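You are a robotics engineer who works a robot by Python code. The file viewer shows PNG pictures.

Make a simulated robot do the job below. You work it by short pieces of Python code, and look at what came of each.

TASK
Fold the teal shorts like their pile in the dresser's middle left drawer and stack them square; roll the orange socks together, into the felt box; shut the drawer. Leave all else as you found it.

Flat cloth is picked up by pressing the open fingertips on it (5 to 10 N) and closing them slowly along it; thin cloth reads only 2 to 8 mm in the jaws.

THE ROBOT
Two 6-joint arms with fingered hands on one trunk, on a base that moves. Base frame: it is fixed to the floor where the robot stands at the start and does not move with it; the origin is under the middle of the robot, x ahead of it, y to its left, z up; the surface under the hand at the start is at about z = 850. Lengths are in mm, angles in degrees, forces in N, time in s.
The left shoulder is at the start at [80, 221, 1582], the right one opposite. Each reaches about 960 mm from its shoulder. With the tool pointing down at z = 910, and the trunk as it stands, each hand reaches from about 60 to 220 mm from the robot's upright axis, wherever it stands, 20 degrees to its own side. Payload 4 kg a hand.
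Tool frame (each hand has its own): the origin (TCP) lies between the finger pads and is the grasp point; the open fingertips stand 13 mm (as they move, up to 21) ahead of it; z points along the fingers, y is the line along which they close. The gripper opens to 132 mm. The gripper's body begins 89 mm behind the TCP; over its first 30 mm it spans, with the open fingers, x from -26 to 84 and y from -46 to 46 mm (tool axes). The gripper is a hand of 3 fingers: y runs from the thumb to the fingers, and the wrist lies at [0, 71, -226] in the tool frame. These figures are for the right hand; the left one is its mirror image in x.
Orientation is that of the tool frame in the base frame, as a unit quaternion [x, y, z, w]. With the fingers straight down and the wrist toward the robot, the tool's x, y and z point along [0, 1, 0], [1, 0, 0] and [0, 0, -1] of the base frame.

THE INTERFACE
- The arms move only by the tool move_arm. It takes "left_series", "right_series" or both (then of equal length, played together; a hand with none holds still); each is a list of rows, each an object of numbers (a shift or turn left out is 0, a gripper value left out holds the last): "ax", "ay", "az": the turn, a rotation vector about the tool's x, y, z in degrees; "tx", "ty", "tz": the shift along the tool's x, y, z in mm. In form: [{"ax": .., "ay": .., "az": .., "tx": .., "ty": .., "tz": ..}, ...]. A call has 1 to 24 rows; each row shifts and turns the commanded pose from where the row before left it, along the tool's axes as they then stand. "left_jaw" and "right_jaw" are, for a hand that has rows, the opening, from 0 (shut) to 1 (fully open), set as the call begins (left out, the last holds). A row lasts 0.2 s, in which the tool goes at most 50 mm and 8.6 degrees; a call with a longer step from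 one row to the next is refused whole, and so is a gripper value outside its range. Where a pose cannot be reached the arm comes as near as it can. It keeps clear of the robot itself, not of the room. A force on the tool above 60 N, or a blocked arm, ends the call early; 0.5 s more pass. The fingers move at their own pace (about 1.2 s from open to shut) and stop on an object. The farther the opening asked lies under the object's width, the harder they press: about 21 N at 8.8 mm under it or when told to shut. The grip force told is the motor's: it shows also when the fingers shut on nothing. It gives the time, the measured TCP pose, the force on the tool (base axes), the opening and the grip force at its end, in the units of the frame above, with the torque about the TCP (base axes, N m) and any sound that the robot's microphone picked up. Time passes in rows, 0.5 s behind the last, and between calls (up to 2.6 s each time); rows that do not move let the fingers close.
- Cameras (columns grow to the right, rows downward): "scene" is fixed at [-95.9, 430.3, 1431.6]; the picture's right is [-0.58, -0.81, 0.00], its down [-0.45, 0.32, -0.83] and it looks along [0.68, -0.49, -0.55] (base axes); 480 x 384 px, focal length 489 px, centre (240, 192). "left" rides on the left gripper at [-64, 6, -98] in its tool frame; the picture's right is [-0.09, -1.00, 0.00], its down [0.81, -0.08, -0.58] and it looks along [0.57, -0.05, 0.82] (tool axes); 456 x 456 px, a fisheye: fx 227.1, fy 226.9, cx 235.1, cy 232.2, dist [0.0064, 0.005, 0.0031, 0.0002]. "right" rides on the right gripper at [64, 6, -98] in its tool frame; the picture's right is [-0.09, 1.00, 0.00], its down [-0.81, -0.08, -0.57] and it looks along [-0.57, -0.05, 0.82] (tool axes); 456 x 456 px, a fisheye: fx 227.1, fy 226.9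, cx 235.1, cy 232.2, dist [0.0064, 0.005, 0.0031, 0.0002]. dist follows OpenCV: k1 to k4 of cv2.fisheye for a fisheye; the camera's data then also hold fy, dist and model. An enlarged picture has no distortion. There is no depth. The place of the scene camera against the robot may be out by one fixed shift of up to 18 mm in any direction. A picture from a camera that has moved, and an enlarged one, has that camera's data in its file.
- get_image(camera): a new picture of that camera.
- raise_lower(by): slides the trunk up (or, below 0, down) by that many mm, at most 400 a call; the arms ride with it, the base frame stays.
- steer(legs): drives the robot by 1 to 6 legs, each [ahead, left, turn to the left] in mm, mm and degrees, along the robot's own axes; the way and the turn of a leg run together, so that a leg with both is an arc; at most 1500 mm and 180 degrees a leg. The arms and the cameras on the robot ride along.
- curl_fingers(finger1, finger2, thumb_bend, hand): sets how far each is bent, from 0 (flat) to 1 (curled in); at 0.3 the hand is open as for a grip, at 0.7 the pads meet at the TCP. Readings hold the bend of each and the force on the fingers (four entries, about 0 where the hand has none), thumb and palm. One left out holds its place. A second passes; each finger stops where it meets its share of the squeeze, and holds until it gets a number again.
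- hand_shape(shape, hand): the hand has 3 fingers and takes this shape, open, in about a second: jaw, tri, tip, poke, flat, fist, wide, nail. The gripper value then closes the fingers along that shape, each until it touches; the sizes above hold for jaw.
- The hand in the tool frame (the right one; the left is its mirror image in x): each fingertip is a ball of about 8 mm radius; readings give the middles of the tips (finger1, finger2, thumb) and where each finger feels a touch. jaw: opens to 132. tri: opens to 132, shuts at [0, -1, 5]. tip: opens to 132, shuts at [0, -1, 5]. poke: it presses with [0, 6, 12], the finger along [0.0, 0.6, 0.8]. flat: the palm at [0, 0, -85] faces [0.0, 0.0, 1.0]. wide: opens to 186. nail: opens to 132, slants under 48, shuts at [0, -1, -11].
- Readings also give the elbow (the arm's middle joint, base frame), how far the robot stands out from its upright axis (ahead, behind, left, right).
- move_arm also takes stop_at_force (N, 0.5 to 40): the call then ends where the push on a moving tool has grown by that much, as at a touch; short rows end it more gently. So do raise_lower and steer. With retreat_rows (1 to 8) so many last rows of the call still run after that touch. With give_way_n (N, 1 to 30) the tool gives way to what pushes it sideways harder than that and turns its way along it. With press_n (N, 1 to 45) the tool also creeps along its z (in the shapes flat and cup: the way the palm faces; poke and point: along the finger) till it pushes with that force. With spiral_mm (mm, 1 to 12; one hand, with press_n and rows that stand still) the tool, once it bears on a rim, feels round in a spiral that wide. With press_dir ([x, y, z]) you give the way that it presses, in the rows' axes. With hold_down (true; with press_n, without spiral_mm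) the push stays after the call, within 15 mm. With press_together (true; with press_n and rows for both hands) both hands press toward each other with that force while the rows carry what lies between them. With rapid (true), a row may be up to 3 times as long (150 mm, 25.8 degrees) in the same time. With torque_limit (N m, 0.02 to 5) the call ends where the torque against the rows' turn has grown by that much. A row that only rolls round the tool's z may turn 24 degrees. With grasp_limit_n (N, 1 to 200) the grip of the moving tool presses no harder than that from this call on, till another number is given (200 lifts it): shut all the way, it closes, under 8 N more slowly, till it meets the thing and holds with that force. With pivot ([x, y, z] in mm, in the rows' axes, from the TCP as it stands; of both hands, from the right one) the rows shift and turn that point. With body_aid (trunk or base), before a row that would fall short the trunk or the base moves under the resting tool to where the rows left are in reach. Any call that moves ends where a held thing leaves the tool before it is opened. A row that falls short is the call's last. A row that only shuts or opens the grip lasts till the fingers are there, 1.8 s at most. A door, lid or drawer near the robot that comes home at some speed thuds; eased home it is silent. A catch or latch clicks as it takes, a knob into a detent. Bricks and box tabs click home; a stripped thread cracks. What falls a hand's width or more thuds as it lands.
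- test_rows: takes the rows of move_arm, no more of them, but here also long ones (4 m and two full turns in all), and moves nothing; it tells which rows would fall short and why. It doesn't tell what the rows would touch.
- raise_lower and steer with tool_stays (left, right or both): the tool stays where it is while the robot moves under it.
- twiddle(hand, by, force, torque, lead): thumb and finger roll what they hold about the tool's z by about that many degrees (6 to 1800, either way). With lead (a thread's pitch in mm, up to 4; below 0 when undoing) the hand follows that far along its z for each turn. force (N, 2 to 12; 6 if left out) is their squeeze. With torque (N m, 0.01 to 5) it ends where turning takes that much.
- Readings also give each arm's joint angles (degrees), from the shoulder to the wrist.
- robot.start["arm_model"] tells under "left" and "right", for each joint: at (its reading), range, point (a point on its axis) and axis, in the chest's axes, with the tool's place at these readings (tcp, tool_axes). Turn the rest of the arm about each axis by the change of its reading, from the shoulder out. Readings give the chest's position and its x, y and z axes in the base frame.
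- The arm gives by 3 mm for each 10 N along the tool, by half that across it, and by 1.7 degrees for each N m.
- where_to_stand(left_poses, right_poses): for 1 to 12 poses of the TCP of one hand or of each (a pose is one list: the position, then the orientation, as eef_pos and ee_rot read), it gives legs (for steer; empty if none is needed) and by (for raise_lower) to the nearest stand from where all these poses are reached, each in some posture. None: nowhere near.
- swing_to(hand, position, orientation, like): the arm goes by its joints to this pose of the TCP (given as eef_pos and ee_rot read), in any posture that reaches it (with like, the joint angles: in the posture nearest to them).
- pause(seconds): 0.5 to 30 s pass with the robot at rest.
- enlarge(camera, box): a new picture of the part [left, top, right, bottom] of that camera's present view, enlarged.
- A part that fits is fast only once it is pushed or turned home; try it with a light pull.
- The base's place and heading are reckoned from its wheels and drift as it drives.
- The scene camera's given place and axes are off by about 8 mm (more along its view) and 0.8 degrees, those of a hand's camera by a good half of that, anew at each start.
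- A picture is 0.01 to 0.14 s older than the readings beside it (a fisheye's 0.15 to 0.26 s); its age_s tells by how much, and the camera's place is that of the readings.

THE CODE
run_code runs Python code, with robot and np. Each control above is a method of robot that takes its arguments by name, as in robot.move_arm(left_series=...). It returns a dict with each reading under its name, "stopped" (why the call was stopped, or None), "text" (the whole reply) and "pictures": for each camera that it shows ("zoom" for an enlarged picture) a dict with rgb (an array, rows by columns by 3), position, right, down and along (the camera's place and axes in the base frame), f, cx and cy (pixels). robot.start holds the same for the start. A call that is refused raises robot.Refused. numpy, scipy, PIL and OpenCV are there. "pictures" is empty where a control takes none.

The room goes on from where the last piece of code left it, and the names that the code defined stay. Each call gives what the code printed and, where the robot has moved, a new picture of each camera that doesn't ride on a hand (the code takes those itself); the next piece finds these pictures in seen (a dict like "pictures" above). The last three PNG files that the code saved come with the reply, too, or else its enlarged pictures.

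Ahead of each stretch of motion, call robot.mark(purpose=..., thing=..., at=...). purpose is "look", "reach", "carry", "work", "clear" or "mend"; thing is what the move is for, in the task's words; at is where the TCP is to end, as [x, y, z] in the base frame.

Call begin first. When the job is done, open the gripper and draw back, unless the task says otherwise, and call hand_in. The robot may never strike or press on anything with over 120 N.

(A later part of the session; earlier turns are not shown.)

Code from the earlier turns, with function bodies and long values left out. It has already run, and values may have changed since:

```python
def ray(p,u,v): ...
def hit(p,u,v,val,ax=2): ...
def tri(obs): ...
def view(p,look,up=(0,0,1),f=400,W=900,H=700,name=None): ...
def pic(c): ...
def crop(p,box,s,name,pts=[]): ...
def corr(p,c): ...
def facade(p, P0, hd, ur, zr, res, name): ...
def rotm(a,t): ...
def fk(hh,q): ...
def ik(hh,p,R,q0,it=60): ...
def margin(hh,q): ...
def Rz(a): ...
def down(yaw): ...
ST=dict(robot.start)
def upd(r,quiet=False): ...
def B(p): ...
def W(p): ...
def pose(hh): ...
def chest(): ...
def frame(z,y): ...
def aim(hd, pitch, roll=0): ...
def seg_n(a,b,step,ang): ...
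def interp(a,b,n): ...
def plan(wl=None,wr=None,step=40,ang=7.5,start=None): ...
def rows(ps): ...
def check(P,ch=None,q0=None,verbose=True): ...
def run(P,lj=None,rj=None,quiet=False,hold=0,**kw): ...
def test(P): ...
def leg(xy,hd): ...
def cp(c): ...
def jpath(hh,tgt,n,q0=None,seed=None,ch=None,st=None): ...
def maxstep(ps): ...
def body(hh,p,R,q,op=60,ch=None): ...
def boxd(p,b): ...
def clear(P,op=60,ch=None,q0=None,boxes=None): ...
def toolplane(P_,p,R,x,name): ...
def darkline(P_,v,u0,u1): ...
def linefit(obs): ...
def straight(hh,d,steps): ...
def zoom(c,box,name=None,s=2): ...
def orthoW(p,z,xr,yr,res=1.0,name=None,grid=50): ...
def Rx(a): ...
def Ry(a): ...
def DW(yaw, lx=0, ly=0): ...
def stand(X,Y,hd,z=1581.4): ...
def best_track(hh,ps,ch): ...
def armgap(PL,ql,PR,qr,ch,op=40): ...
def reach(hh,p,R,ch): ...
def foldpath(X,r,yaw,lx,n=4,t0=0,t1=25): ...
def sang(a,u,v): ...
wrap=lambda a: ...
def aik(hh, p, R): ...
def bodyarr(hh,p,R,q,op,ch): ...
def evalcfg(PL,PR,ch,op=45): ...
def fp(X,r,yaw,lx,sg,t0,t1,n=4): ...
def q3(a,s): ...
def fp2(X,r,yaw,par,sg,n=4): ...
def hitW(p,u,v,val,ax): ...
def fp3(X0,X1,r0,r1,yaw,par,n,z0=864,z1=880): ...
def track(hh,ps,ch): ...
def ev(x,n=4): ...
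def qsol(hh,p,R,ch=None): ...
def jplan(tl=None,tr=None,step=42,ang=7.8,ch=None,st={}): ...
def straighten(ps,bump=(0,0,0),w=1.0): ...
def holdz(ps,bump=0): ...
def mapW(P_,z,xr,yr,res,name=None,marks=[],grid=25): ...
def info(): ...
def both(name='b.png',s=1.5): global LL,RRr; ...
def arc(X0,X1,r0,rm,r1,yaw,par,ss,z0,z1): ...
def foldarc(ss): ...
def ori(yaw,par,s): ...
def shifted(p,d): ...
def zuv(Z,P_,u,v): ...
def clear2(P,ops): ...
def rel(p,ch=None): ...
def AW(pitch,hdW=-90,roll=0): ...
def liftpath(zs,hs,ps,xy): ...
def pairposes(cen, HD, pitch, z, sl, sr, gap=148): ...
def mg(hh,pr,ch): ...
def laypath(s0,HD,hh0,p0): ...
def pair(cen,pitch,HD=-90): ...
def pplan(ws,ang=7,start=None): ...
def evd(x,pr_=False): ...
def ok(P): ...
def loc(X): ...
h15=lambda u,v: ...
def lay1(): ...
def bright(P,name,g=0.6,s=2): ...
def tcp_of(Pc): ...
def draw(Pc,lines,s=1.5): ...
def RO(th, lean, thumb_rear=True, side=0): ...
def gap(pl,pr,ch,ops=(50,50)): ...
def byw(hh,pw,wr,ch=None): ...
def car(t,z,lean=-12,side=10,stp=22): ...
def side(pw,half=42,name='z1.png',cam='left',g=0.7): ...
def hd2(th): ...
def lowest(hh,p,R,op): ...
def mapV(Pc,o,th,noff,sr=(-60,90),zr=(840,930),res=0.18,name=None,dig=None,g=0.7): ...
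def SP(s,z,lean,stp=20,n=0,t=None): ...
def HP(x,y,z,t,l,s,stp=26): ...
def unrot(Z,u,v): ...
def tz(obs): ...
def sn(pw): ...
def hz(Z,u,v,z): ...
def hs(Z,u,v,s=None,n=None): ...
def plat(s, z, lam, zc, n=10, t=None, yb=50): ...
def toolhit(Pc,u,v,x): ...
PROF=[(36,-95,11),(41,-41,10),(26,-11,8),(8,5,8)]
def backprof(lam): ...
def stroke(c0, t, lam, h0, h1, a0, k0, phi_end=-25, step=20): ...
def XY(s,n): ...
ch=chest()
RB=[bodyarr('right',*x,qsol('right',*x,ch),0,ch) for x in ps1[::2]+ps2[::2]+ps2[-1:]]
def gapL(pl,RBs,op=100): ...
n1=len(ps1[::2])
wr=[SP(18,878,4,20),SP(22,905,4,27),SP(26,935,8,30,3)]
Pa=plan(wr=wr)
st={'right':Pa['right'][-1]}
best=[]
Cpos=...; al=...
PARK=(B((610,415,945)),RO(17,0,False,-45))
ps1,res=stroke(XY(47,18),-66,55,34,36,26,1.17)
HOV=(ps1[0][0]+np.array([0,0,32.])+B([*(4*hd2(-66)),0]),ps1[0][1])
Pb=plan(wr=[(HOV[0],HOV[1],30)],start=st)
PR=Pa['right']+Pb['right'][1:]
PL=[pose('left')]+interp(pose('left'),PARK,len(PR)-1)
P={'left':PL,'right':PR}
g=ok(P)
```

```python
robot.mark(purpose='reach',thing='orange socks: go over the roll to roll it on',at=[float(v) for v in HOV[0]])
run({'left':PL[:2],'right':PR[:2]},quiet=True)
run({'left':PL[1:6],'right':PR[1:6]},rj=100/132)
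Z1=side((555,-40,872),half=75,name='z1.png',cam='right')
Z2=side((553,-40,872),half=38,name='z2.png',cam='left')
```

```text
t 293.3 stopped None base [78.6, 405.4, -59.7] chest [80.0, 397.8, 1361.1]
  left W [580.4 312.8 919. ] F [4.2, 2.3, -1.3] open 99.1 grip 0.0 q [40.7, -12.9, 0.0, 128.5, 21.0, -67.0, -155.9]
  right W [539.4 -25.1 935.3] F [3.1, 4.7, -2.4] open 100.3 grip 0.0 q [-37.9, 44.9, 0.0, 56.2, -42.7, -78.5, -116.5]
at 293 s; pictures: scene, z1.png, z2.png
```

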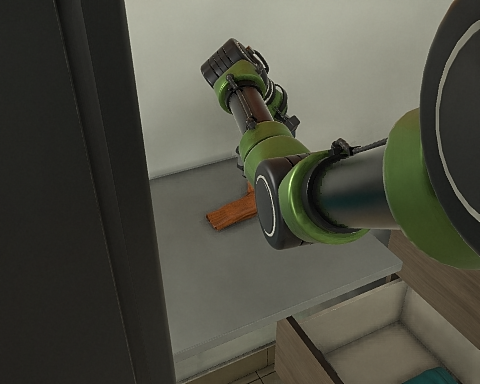

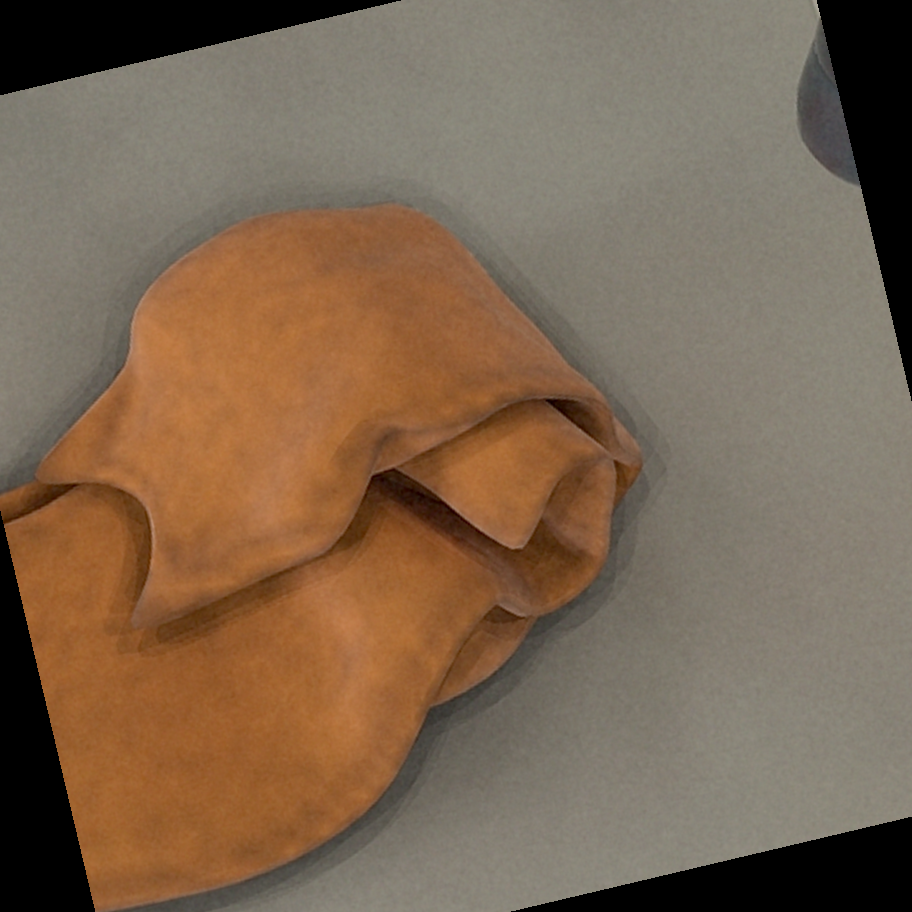

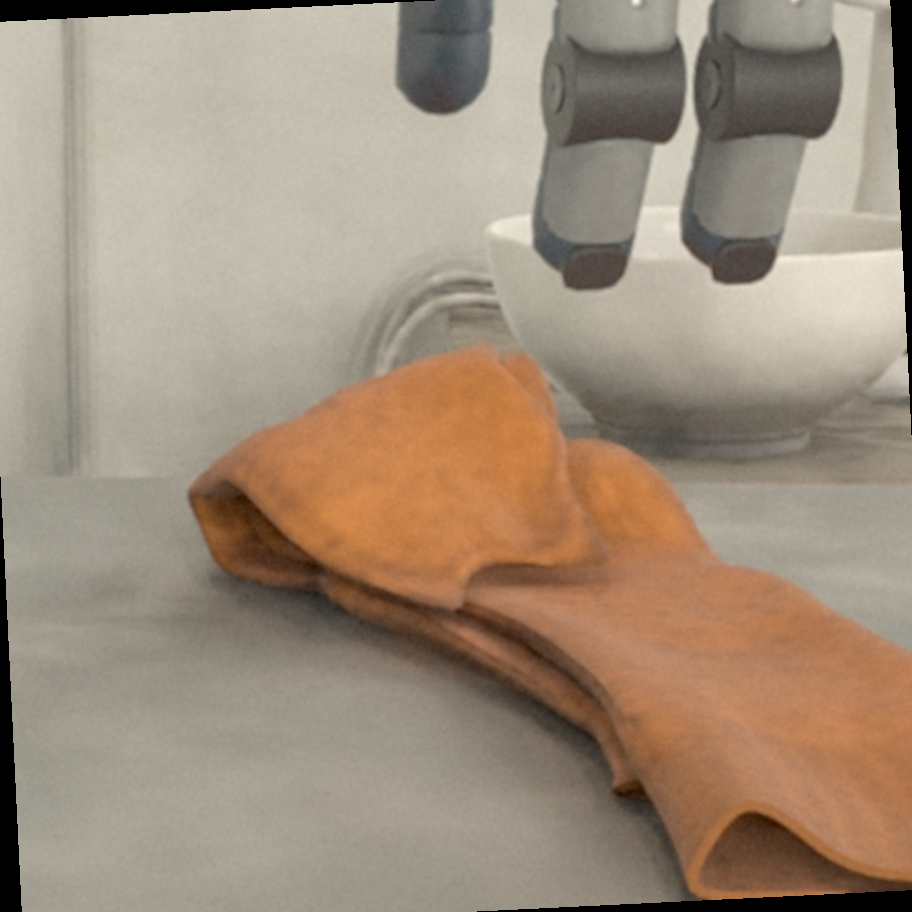

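```python
def t2(a,b): 
    X,e=tri([(Z1,*unrot(Z1,*a)),(Z2,*unrot(Z2,*b))]); return sn(W(X)),np.round(e,1)
for nm,a,b in [('near horn',(135,625),(607,557)),('far horn',(38,478),(458,608)),('concav',(125,488),(485,568)),('kink',(385,428),(490,347)),('reartop',(545,397),(520,353)),('far rear',(400,203),(190,495)),('near edge',(330,552),(572,490)),('far edge',(133,340),(350,572)),('hump',(495,595),(700,535))]:
    print(nm,*t2(a,b))
print('rear edge',[hz(Z1,*uv,868) for uv in ((400,203),(480,265),(580,380),(642,465))])
print('rear edge',[hz(Z1,*uv,880) for uv in ((400,203),(480,265),(580,380),(642,465))])
print('curl corner',[hz(Z1,520,548,z) for z in (862,870)],'leg edges',hz(Z1,100,908,858),hz(Z1,370,805,858),hz(Z1,10,525,858))
```

```text
near horn [ -4.  -3. 866.] [1.4 1.4]
far horn [-14.  25. 861.] [1.4 1.4]
concav [ -1.  18. 865.] [1.9 1.9]
kink [ 34.   4. 895.] [0.6 0.6]
reartop [ 53.  -2. 893.] [5.1 5.1]
far rear [ 55.  56. 867.] [1.9 1.9]
near edge [ 24.  -5. 873.] [3.1 3.1]
far edge [  4.  41. 865.] [3.8 3.8]
hump [ 39. -24. 865.] [14.1 14.1]
rear edge [array([ 55.,  57., 868.]), array([ 64.,  41., 868.]), array([ 71.,  16., 868.]), array([ 74.,   0., 868.])]
rear edge [array([ 52.,  49., 880.]), array([ 60.,  34., 880.]), array([ 66.,  10., 880.]), array([ 69.,  -5., 880.])]
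curl corner [array([ 53.,  -5., 862.]), array([ 51.,  -8., 870.])] leg edges [-15. -33. 858.] [ 22. -31. 858.] [-19.  22. 858.]
at 293 s; pictures: none, as the robot has not moved
```

```python
def SQ(s,z,lean,n,t,stp=20): return (B([*XY(s,n),z]),RO(t,lean,False),stp)
for t in (-62,-55):
  for s,z,ln in ((48,880,-10),(48,880,-5),(48,880,0),(44,882,0),(48,880,5),(35,895,35),(28,895,65),(15,878,25)):
    m,q=mg('right',SQ(s,z,ln,23,t)[:2],ch); print(t,s,z,ln,round(m),np.round(q).astype(int))
```

```text
-62 48 880 -10 -9 [ -31   65    0   12  -24  -57 -126]
-62 48 880 -5 4 [ -33   64    0   12  -30  -54 -122]
-62 48 880 0 25 [ -34   56    0   27  -33  -58 -122]
-62 44 882 0 28 [ -34   55    0   30  -33  -59 -123]
-62 48 880 5 34 [ -35   51    0   36  -37  -59 -121]
-62 35 895 35 53 [ -43   35    0   55  -72  -57 -100]
-62 28 895 65 30 [ -48   37    0   32 -116  -69  -60]
-62 15 878 25 53 [ -43   37    0   55  -60  -59 -108]
-55 48 880 -10 -7 [ -31   65    0   12  -22  -54 -134]
-55 48 880 -5 7 [ -32   64    0   12  -27  -50 -130]
-55 48 880 0 30 [ -33   53    0   32  -29  -56 -131]
-55 44 882 0 33 [ -34   52    0   35  -29  -57 -132]
-55 48 880 5 39 [ -34   48    0   41  -33  -56 -130]
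-55 35 895 35 60 [ -42   31    0   62  -68  -50 -107]
-55 28 895 65 43 [ -46   29    0   45 -118  -59  -61]
-55 15 878 25 57 [ -42   33    0   60  -55  -54 -115]
at 293 s; pictures: none, as the robot has not moved
```

```python
t0=-61
wr=[SQ(44,918,1,22,t0-2,24),SQ(46,900,0,24,t0,20),SQ(46,883,0,24,t0,17)]
P=plan(wr=wr); check(P)
if ok(P):
    robot.mark(purpose='mend',thing='orange socks: grip the arched toe from outside',at=[float(v) for v in wr[-1][0]])
    run(P,rj=58/132)
    Z1=side((560,-35,872),half=95,name='z1.png',cam='right')
    Z2=side((558,-35,875),half=38,name='z2.png',cam='left')
```

```text
right rows 4 err 0.1 margin 27 jump 8 end q [ -33.9   55.5    0.    28.8  -32.4  -58.3 -123.8] min|j6| 58
t 294.8 stopped None base [78.6, 405.4, -59.7] chest [80.2, 397.7, 1361.1]
  left W [580.3 312.9 919. ] F [4.4, 2.8, -1.6] open 99.1 grip 0.1 q [40.7, -12.9, 0.0, 128.6, 21.0, -67.2, -155.9]
  right W [565.3 -37.4 883.1] F [3.0, 4.7, -2.4] open 56.8 grip 0.0 q [-34.0, 53.6, 0.0, 33.0, -31.4, -60.2, -125.4]
at 295 s; pictures: scene, z1.png, z2.png
```

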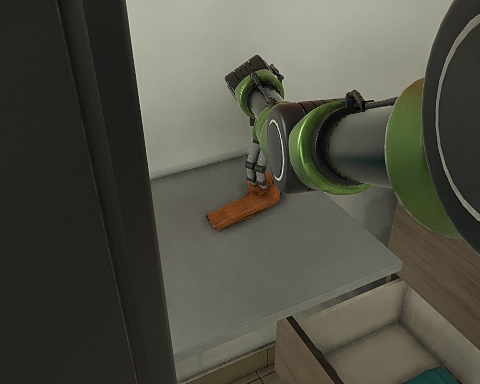

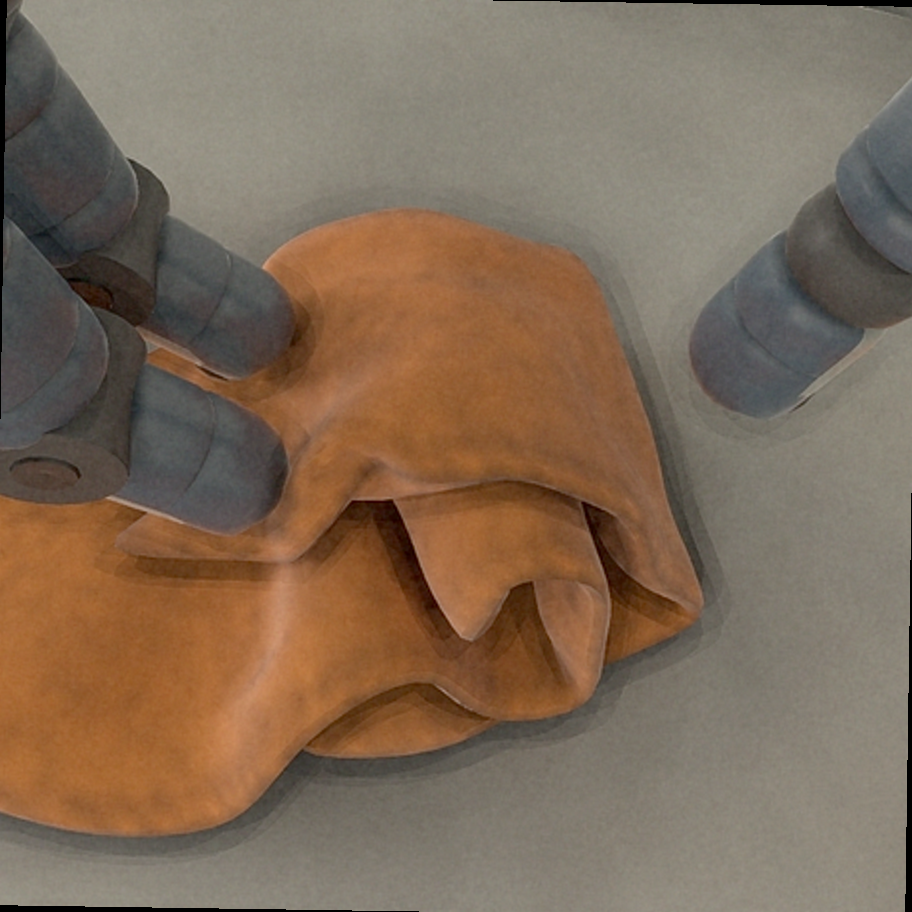

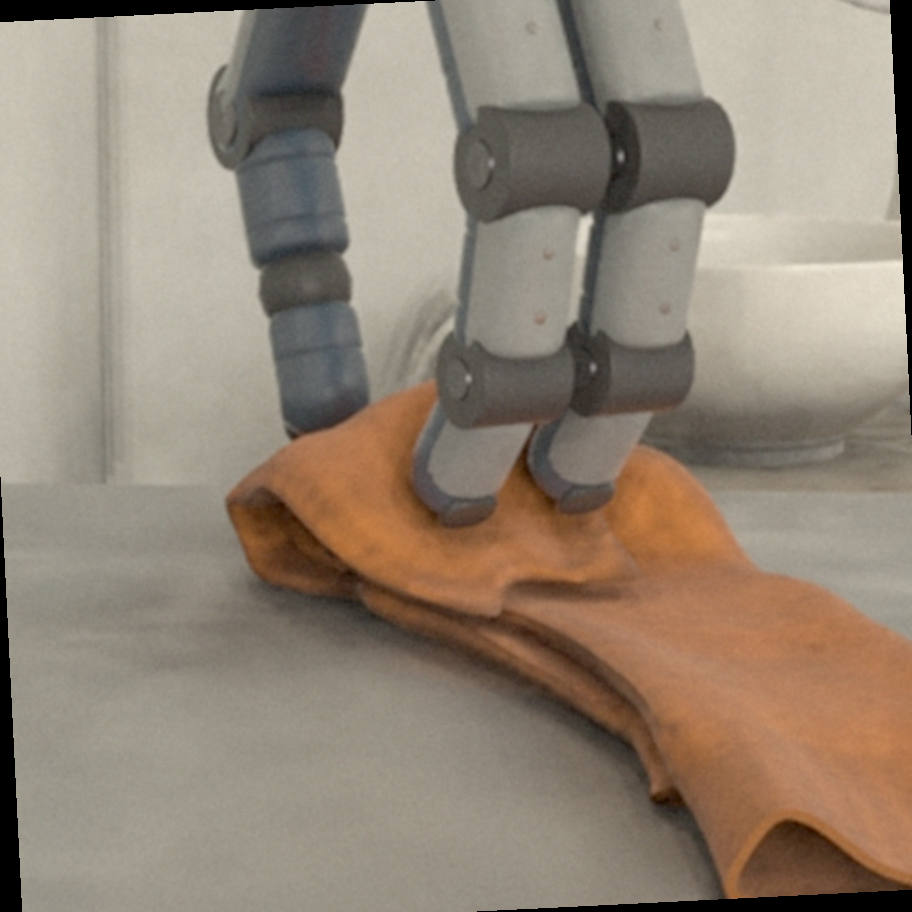

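```python
p,R=pose('right')
P={'right':[(p,R),(p+np.array([0,0,-2.]),R),(p+np.array([0,0,-3.]),R),(p+np.array([0,0,-3.]),R)]}
robot.mark(purpose='work',thing='orange socks: roll them up',at=[float(v) for v in P['right'][-1][0]])
run(P,rj=10/132,grasp_limit_n=10)
Z1=side((563,-38,878),half=95,name='z1.png',cam='right')
Z2=side((560,-35,877),half=38,name='z2.png',cam='left'); print(ST['right_finger forces'])
```

```text
t 296.0 stopped None base [78.6, 405.4, -59.7] chest [80.2, 397.8, 1361.1]
  left W [580.3 312.9 919.1] F [4.6, 2.5, -1.4] open 99.1 grip 0.0 q [40.7, -12.9, 0.0, 128.6, 21.0, -67.2, -155.9]
  right W [565.7 -38.1 879.8] F [2.9, 4.8, -2.4] open 12.2 grip 8.5 q [-34.0, 54.0, 0.0, 31.6, -31.7, -59.3, -124.8]
[0.1, 0.0, 0.0, 0.0, 0.0, 0.1]
at 296 s; pictures: scene, z1.png, z2.png
```

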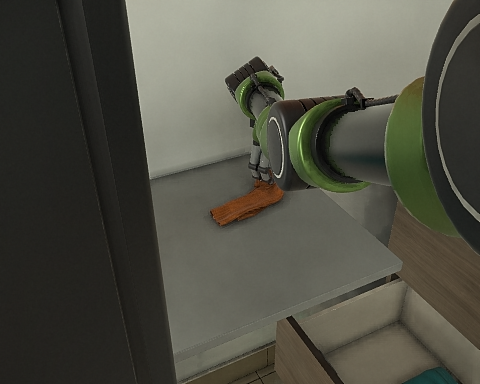

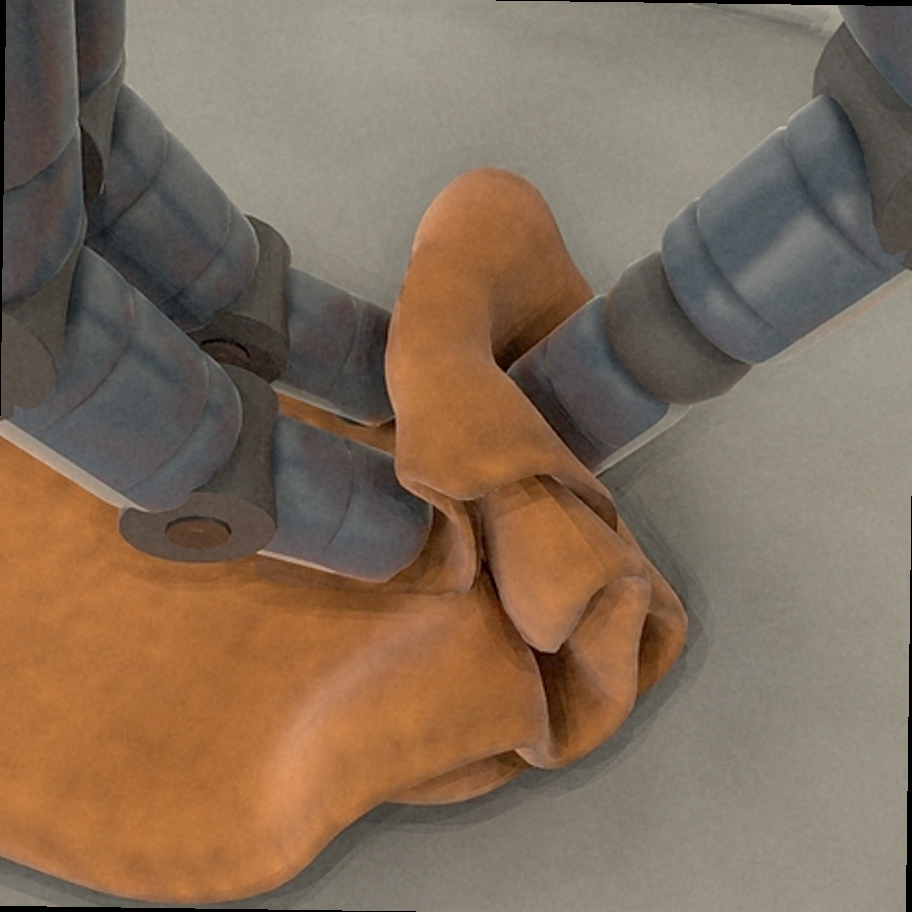

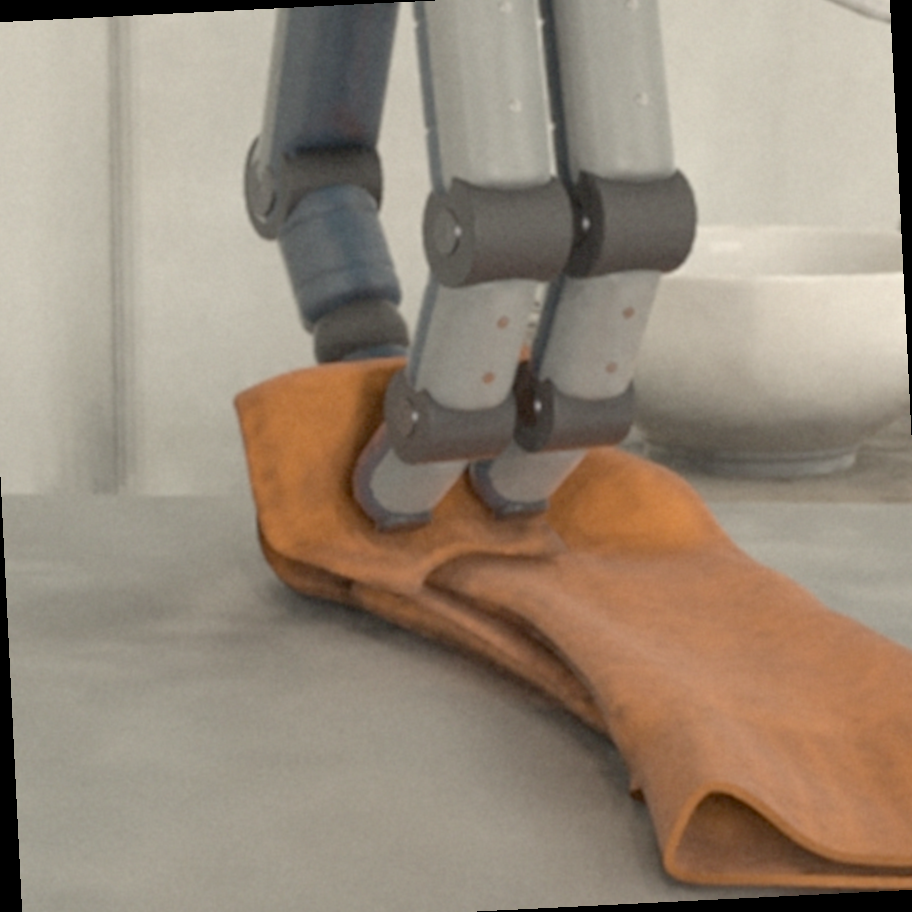

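```python
wr=[SQ(44,892,14,23,t0,20),SQ(38,899,40,21,t0,20),SQ(32,902,66,19,t0,20)]
P=plan(wr=wr); check(P); print([round(lowest('right',*x,12)) for x in P['right']],[int(gap(pose('left'),x,ch,(100,12))) for x in P['right']])
if ok(P):
    robot.mark(purpose='work',thing='orange socks: roll them up',at=[float(v) for v in wr[-1][0]])
    run(P)
    Z1=side((557,-30,880),half=95,name='z1.png',cam='right')
    Z2=side((556,-25,880),half=38,name='z2.png',cam='left'); print(ST['right_finger forces'])
```

```text
right rows 10 err 0.1 margin 36 jump 15 end q [ -47.1   34.     0.    37.9 -117.   -66.9  -61.7] min|j6| 55
[17, 21, 26, 26, 27, 27, 28, 27, 24, 22, 19] [227, 217, 209, 190, 167, 146, 125, 106, 90, 79, 72]
t 298.8 stopped None base [78.6, 405.4, -59.7] chest [79.8, 398.5, 1361.1]
  left W [580.3 312.8 919.1] F [4.6, 2.6, -1.0] open 99.1 grip 0.1 q [40.6, -12.8, 0.0, 128.5, 20.9, -67.2, -155.9]
  right W [556.3 -24.9 901.9] F [4.2, 4.2, -0.5] open 6.2 grip 0.3 q [-47.4, 33.0, 0.0, 39.7, -116.8, -67.0, -62.6]
[0.0, 0.0, 0.0, 0.0, 0.0, 0.1]
at 299 s; pictures: scene, z1.png, z2.png
```

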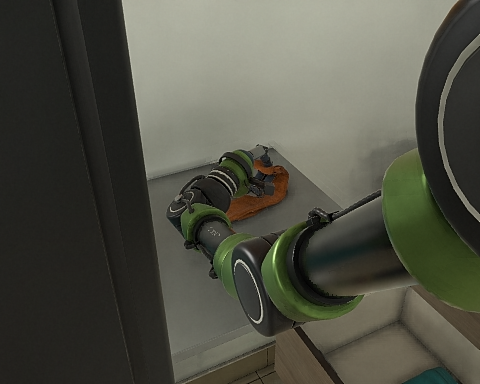

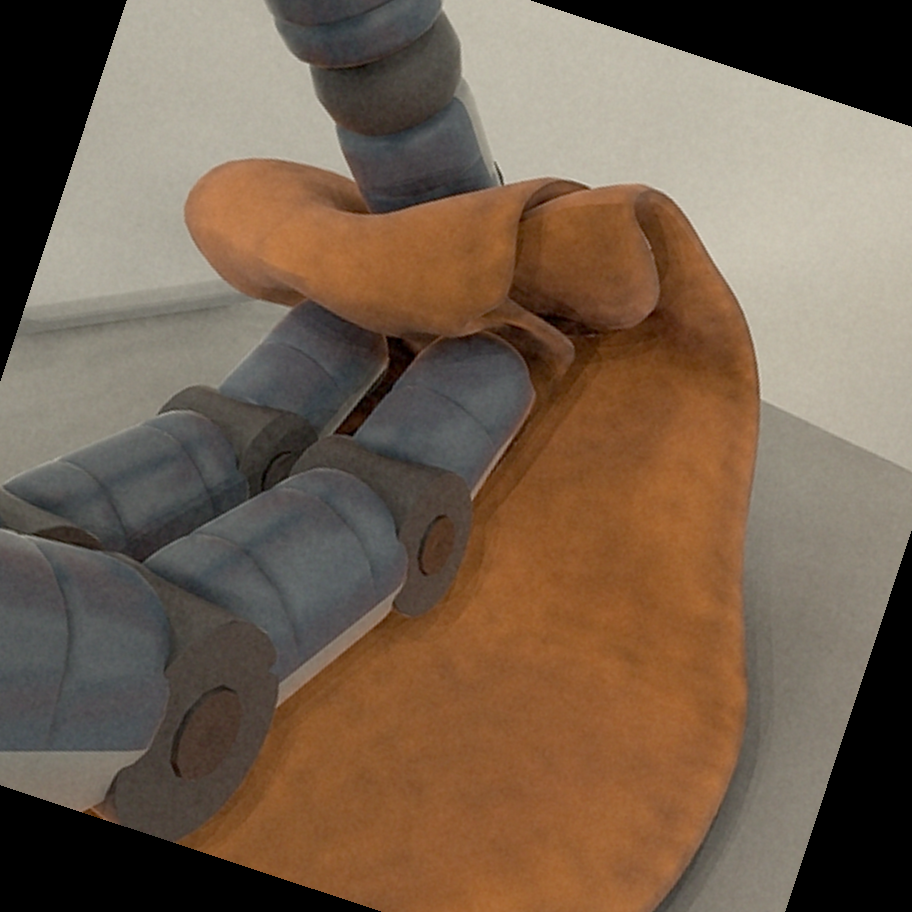

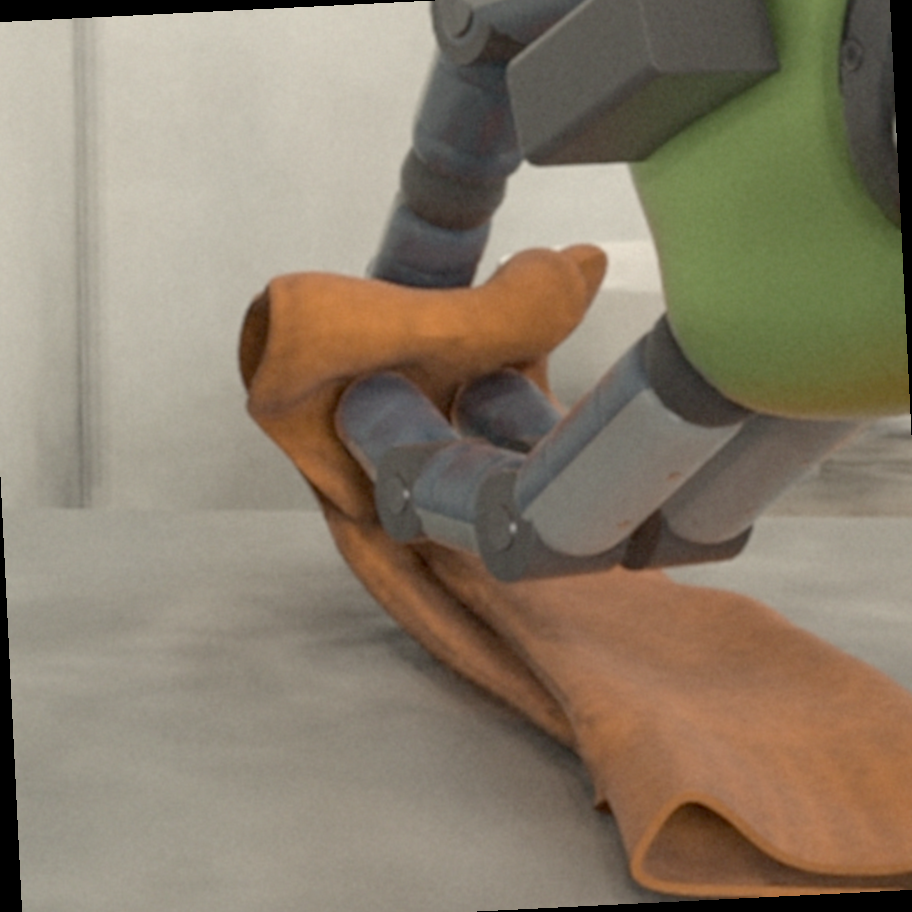

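```python
wr=[SQ(2,902,66,12,t0-2,15)]
P=plan(wr=wr); check(P); print([int(gap(pose('left'),x,ch,(100,12))) for x in P['right']])
if ok(P):
    robot.mark(purpose='work',thing='orange socks: roll them up',at=[float(v) for v in wr[-1][0]])
    run(P)
    Z1=side((*XY(8,12),880),half=95,name='z1.png',cam='right')
    Z2=side((*XY(8,14),880),half=40,name='z2.png',cam='left'); print(ST['right_finger forces'])
```

```text
right rows 2 err 0.2 margin 38 jump 2 end q [ -50.3   31.8    0.    41.7 -114.1  -70.6  -65.5] min|j6| 67
[71, 61, 53]
t 299.8 stopped None base [78.6, 405.4, -59.7] chest [79.8, 398.7, 1361.1]
  left W [580.4 312.9 919. ] F [4.6, 2.5, -0.9] open 99.1 grip 0.1 q [40.6, -12.8, 0.0, 128.5, 20.9, -67.2, -155.9]
  right W [541.7   1.3 902.3] F [3.9, 3.6, -0.5] open 6.2 grip 0.3 q [-50.5, 30.5, 0.0, 44.2, -113.7, -70.4, -66.6]
[0.0, 0.0, 0.0, 0.1, 0.1, 0.0]
at 300 s; pictures: scene, z1.png, z2.png
```

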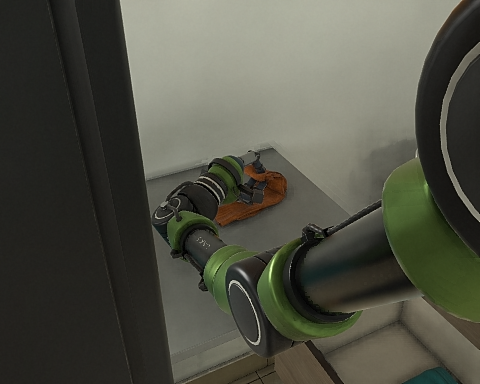

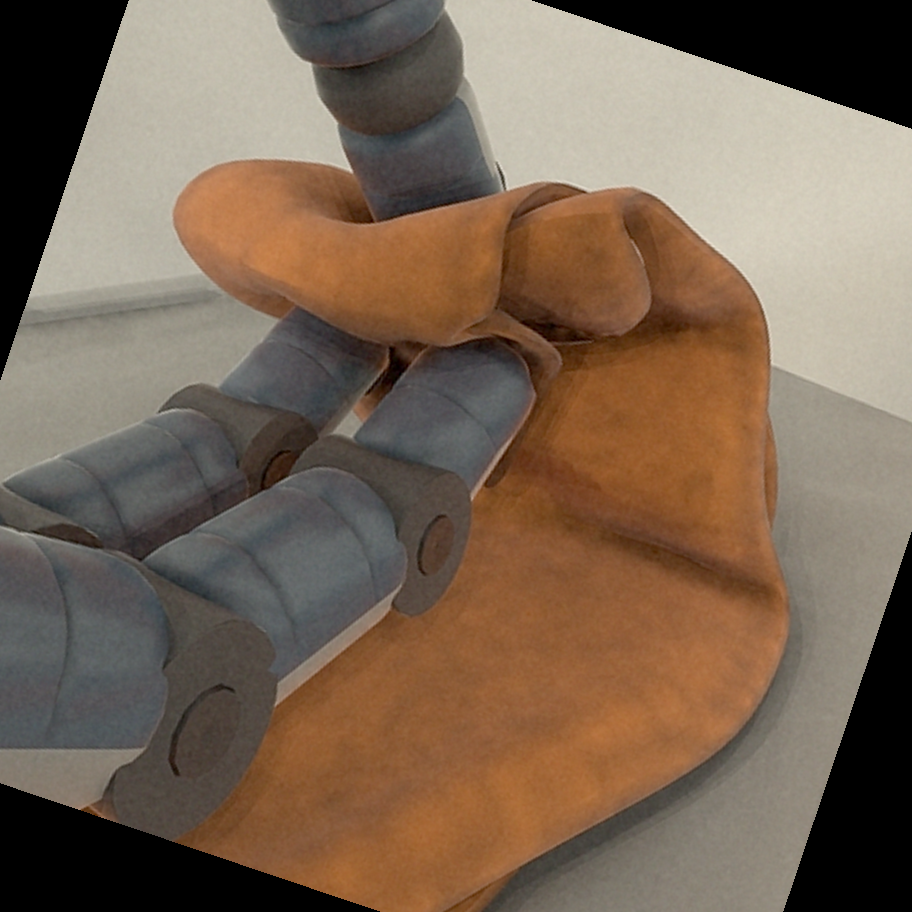

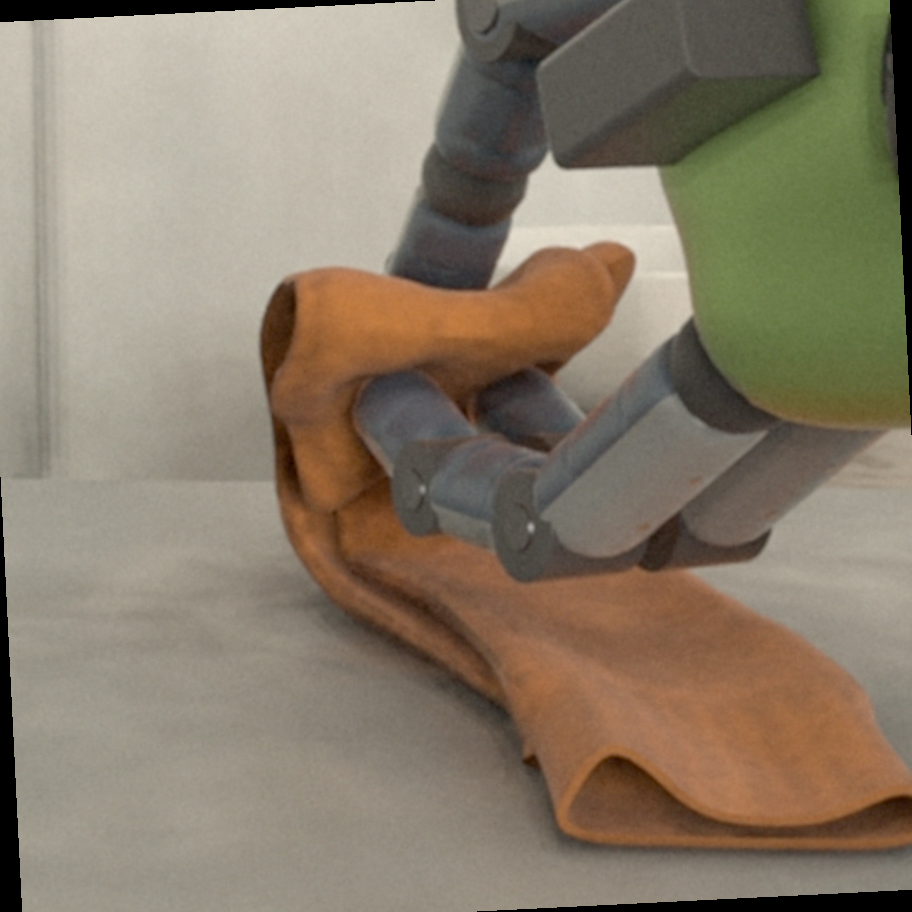

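```python
print('far horn',t2((365,418),(325,510)))
wr=[SQ(-4,895,62,10,-64,20),SQ(-11,887,42,8,-66,20),SQ(-15,882,18,7,-68,20)]
P=plan(wr=wr); check(P); print([round(lowest('right',*x,6)) for x in P['right']],[int(gap(pose('left'),x,ch,(100,12))) for x in P['right']])
if ok(P):
    robot.mark(purpose='work',thing='orange socks: roll them up',at=[float(v) for v in wr[-1][0]])
    run(P)
    Z1=side((*XY(-5,5),873),half=95,name='z1.png',cam='right')
    Z2=side((*XY(-5,10),877),half=40,name='z2.png',cam='left'); print(ST['right_finger forces'])
```

```text
far horn (array([ 12.,  32., 871.]), array([0.2, 0.2]))
  right rows 8 err 0.2 margin 42 jump 9 end q [ -43.7   36.2    0.    58.9  -53.   -69.6 -110.2] min|j6| 65
[21, 16, 17, 18, 18, 17, 17, 16, 16] [53, 50, 54, 64, 76, 89, 106, 124, 143]
t 301.9 stopped None base [78.6, 405.4, -59.7] chest [79.9, 398.3, 1361.1]
  left W [580.3 312.9 919.1] F [4.7, 2.8, -1.0] open 99.1 grip 0.0 q [40.7, -12.8, 0.0, 128.5, 20.9, -67.2, -155.9]
  right W [533.1  16.3 882.4] F [3.2, 4.3, -1.9] open 6.0 grip 0.6 q [-43.9, 35.3, 0.0, 60.9, -52.9, -70.2, -110.8]
[0.1, 0.0, 0.0, 0.0, 0.0, 0.0]
at 302 s; pictures: scene, z1.png, z2.png
```

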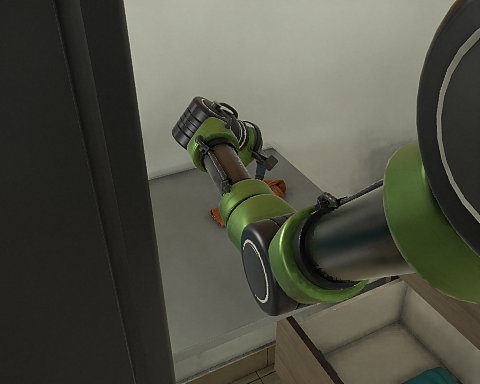

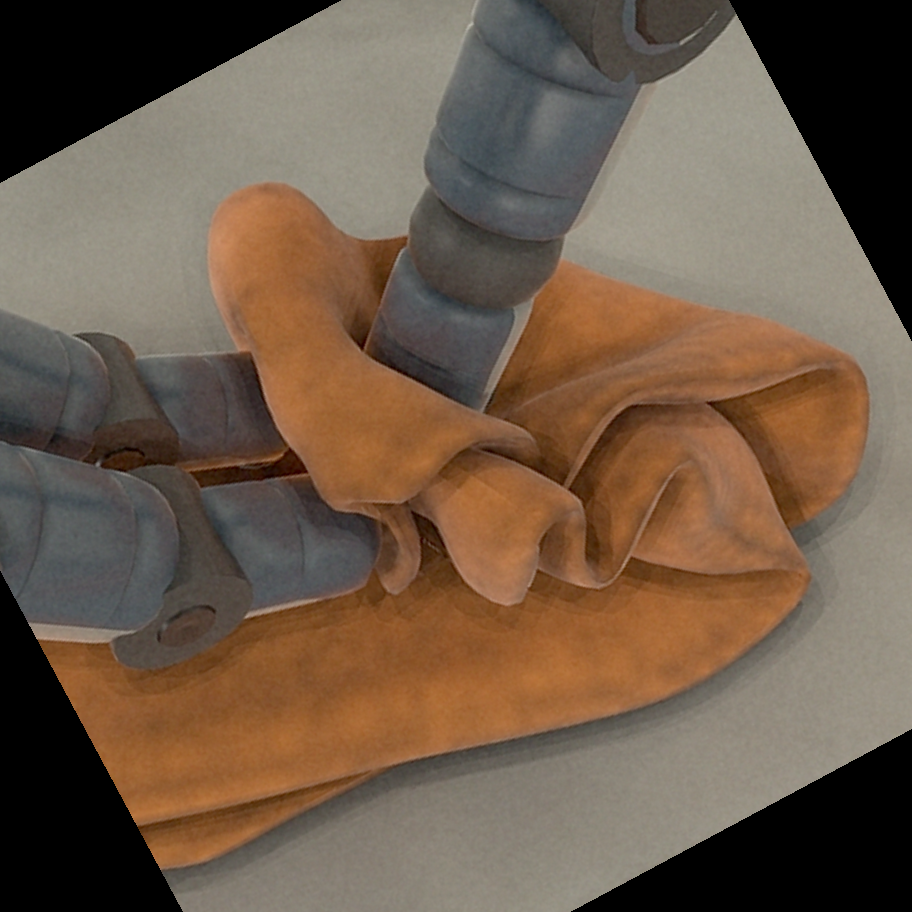

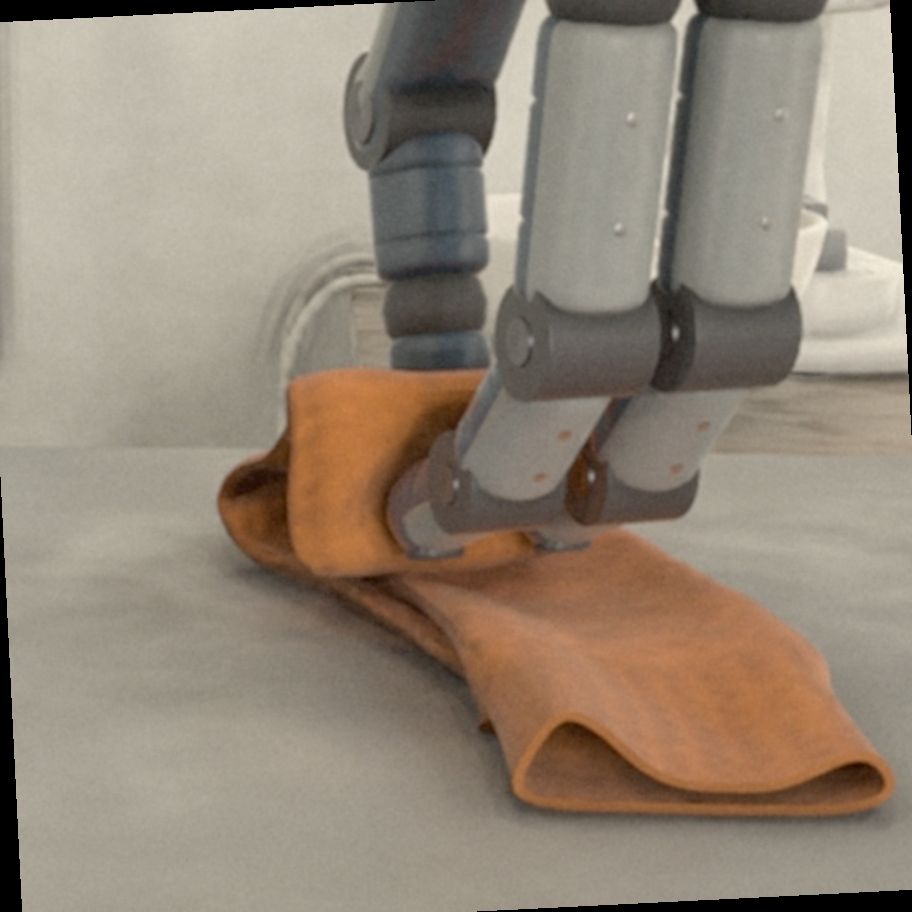

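```python
print('sock2 cuff far corner',hz(Z2,483,727,851),'sock1 cuff far',hz(Z2,525,803,852),'near',hz(Z2,880,800,852),'far rear bottom',hz(Z2,250,557,852))
print('near rear s1',[hz(Z1,808,572,z) for z in (858,865)],'near rear s2',[hz(Z1,868,400,z) for z in (865,872)],hz(Z1,800,525,852))
print('sock2 near edge',hz(Z1,180,868,853),hz(Z1,380,772,853))
both('b.png')
Z3=side((*XY(-30,0),860),half=170,name='z3.png',cam='right')
```

```text
sock2 cuff far corner [-70.  22. 851.] sock1 cuff far [-106.   28.  852.] near [-113.  -20.  852.] far rear bottom [ 34.  31. 852.]
near rear s1 [array([ 43., -26., 858.]), array([ 38., -29., 865.])] near rear s2 [array([ 67.,  -7., 865.]), array([ 60., -11., 872.])] [ 52. -17. 852.]
sock2 near edge [-51. -31. 853.] [-24. -29. 853.]
at 302 s; pictures: b.png, z3.png
```

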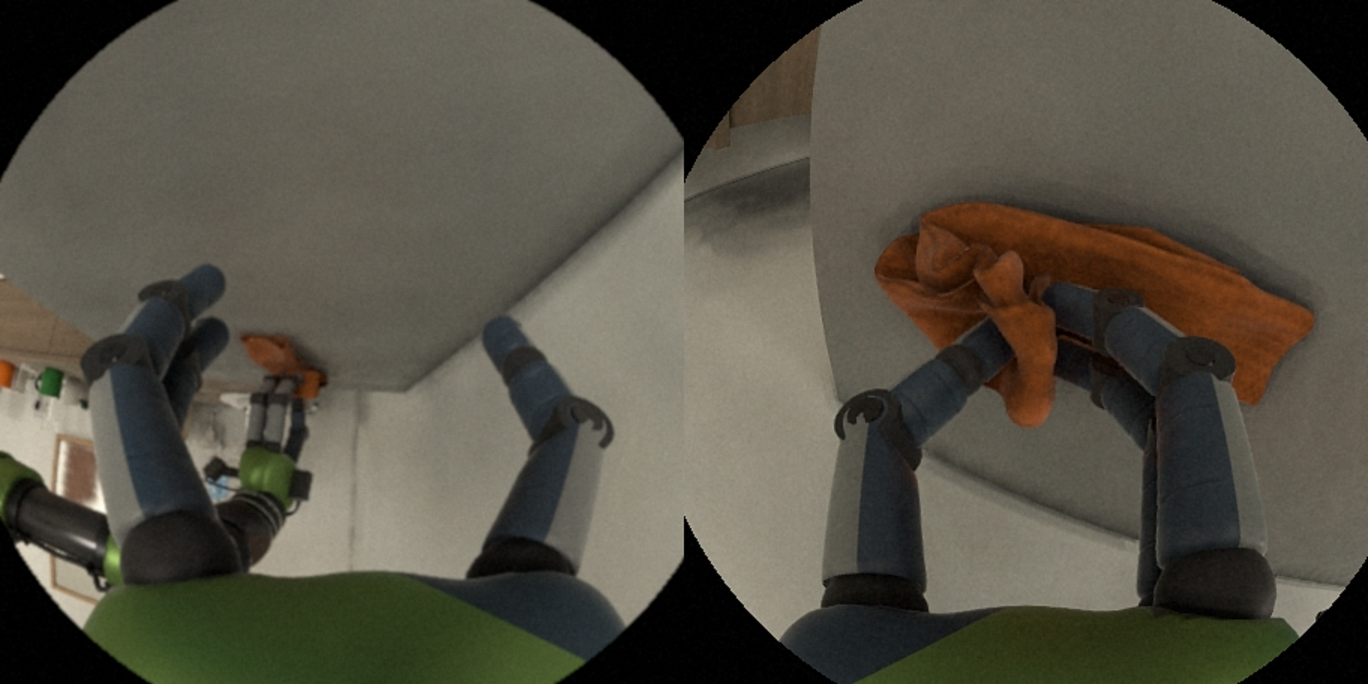

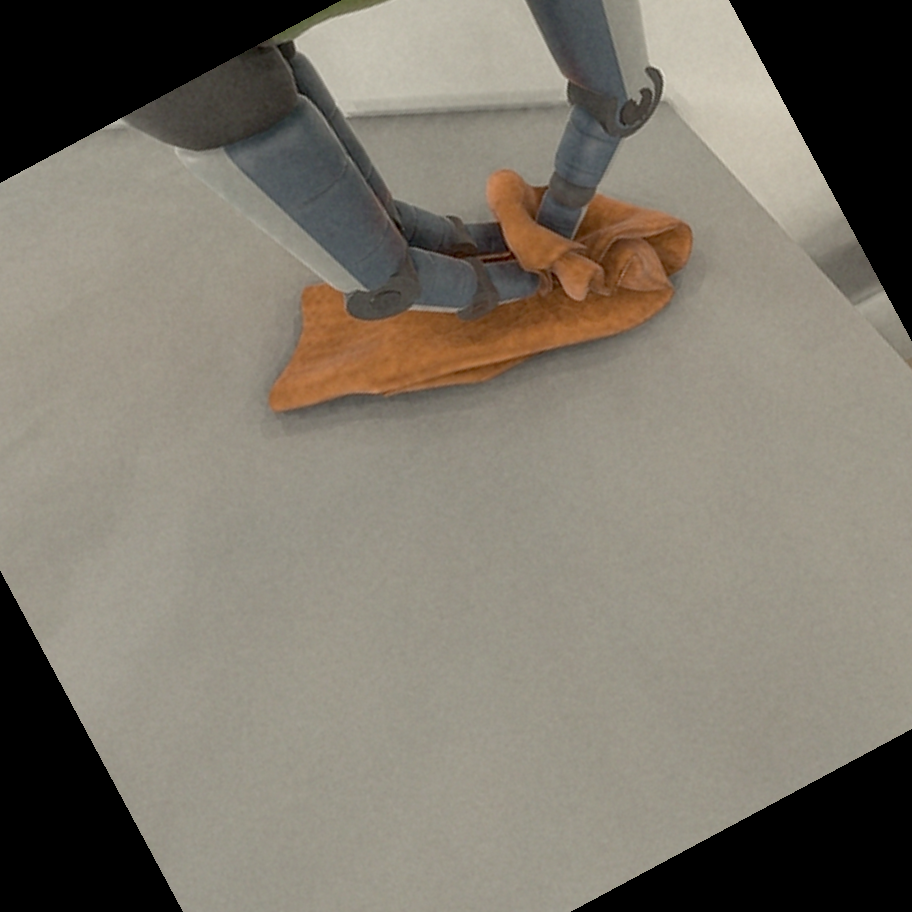

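```python
wr=[SQ(-13,893,30,8,-68,15),SQ(10,896,42,11,-67,20),SQ(40,893,42,15,-66,18)]
P=plan(wr=wr); check(P); print([round(lowest('right',*x,6)) for x in P['right']])
if ok(P):
    robot.mark(purpose='mend',thing='orange socks: take up the slack in the roll',at=[float(v) for v in wr[-1][0]])
    run(P)
    Z1=side((*XY(42,10),877),half=95,name='z1.png',cam='right')
    Z2=side((*XY(30,12),877),half=40,name='z2.png',cam='left'); print(ST['right_finger forces'])
    print('cuff', hz(Z2,525,803,852))
```

```text
right rows 6 err 0.1 margin 46 jump 8 end q [-44.4  35.3   0.   50.2 -83.2 -60.4 -89.4] min|j6| 60
[16, 21, 25, 26, 27, 25, 24]
t 303.7 stopped None base [78.6, 405.4, -59.7] chest [80.0, 398.3, 1361.1]
  left W [580.4 312.9 919. ] F [4.7, 2.4, -1.2] open 99.1 grip 0.0 q [40.7, -12.8, 0.0, 128.5, 21.0, -67.2, -155.9]
  right W [555.5 -34.7 892.7] F [3.4, 4.5, -1.2] open 6.0 grip 0.1 q [-44.7, 34.5, 0.0, 51.9, -83.1, -60.6, -90.2]
[0.1, 0.0, 0.0, 0.0, 0.1, 0.1]
cuff [-87.  32. 852.]
at 304 s; pictures: scene, z1.png, z2.png
```

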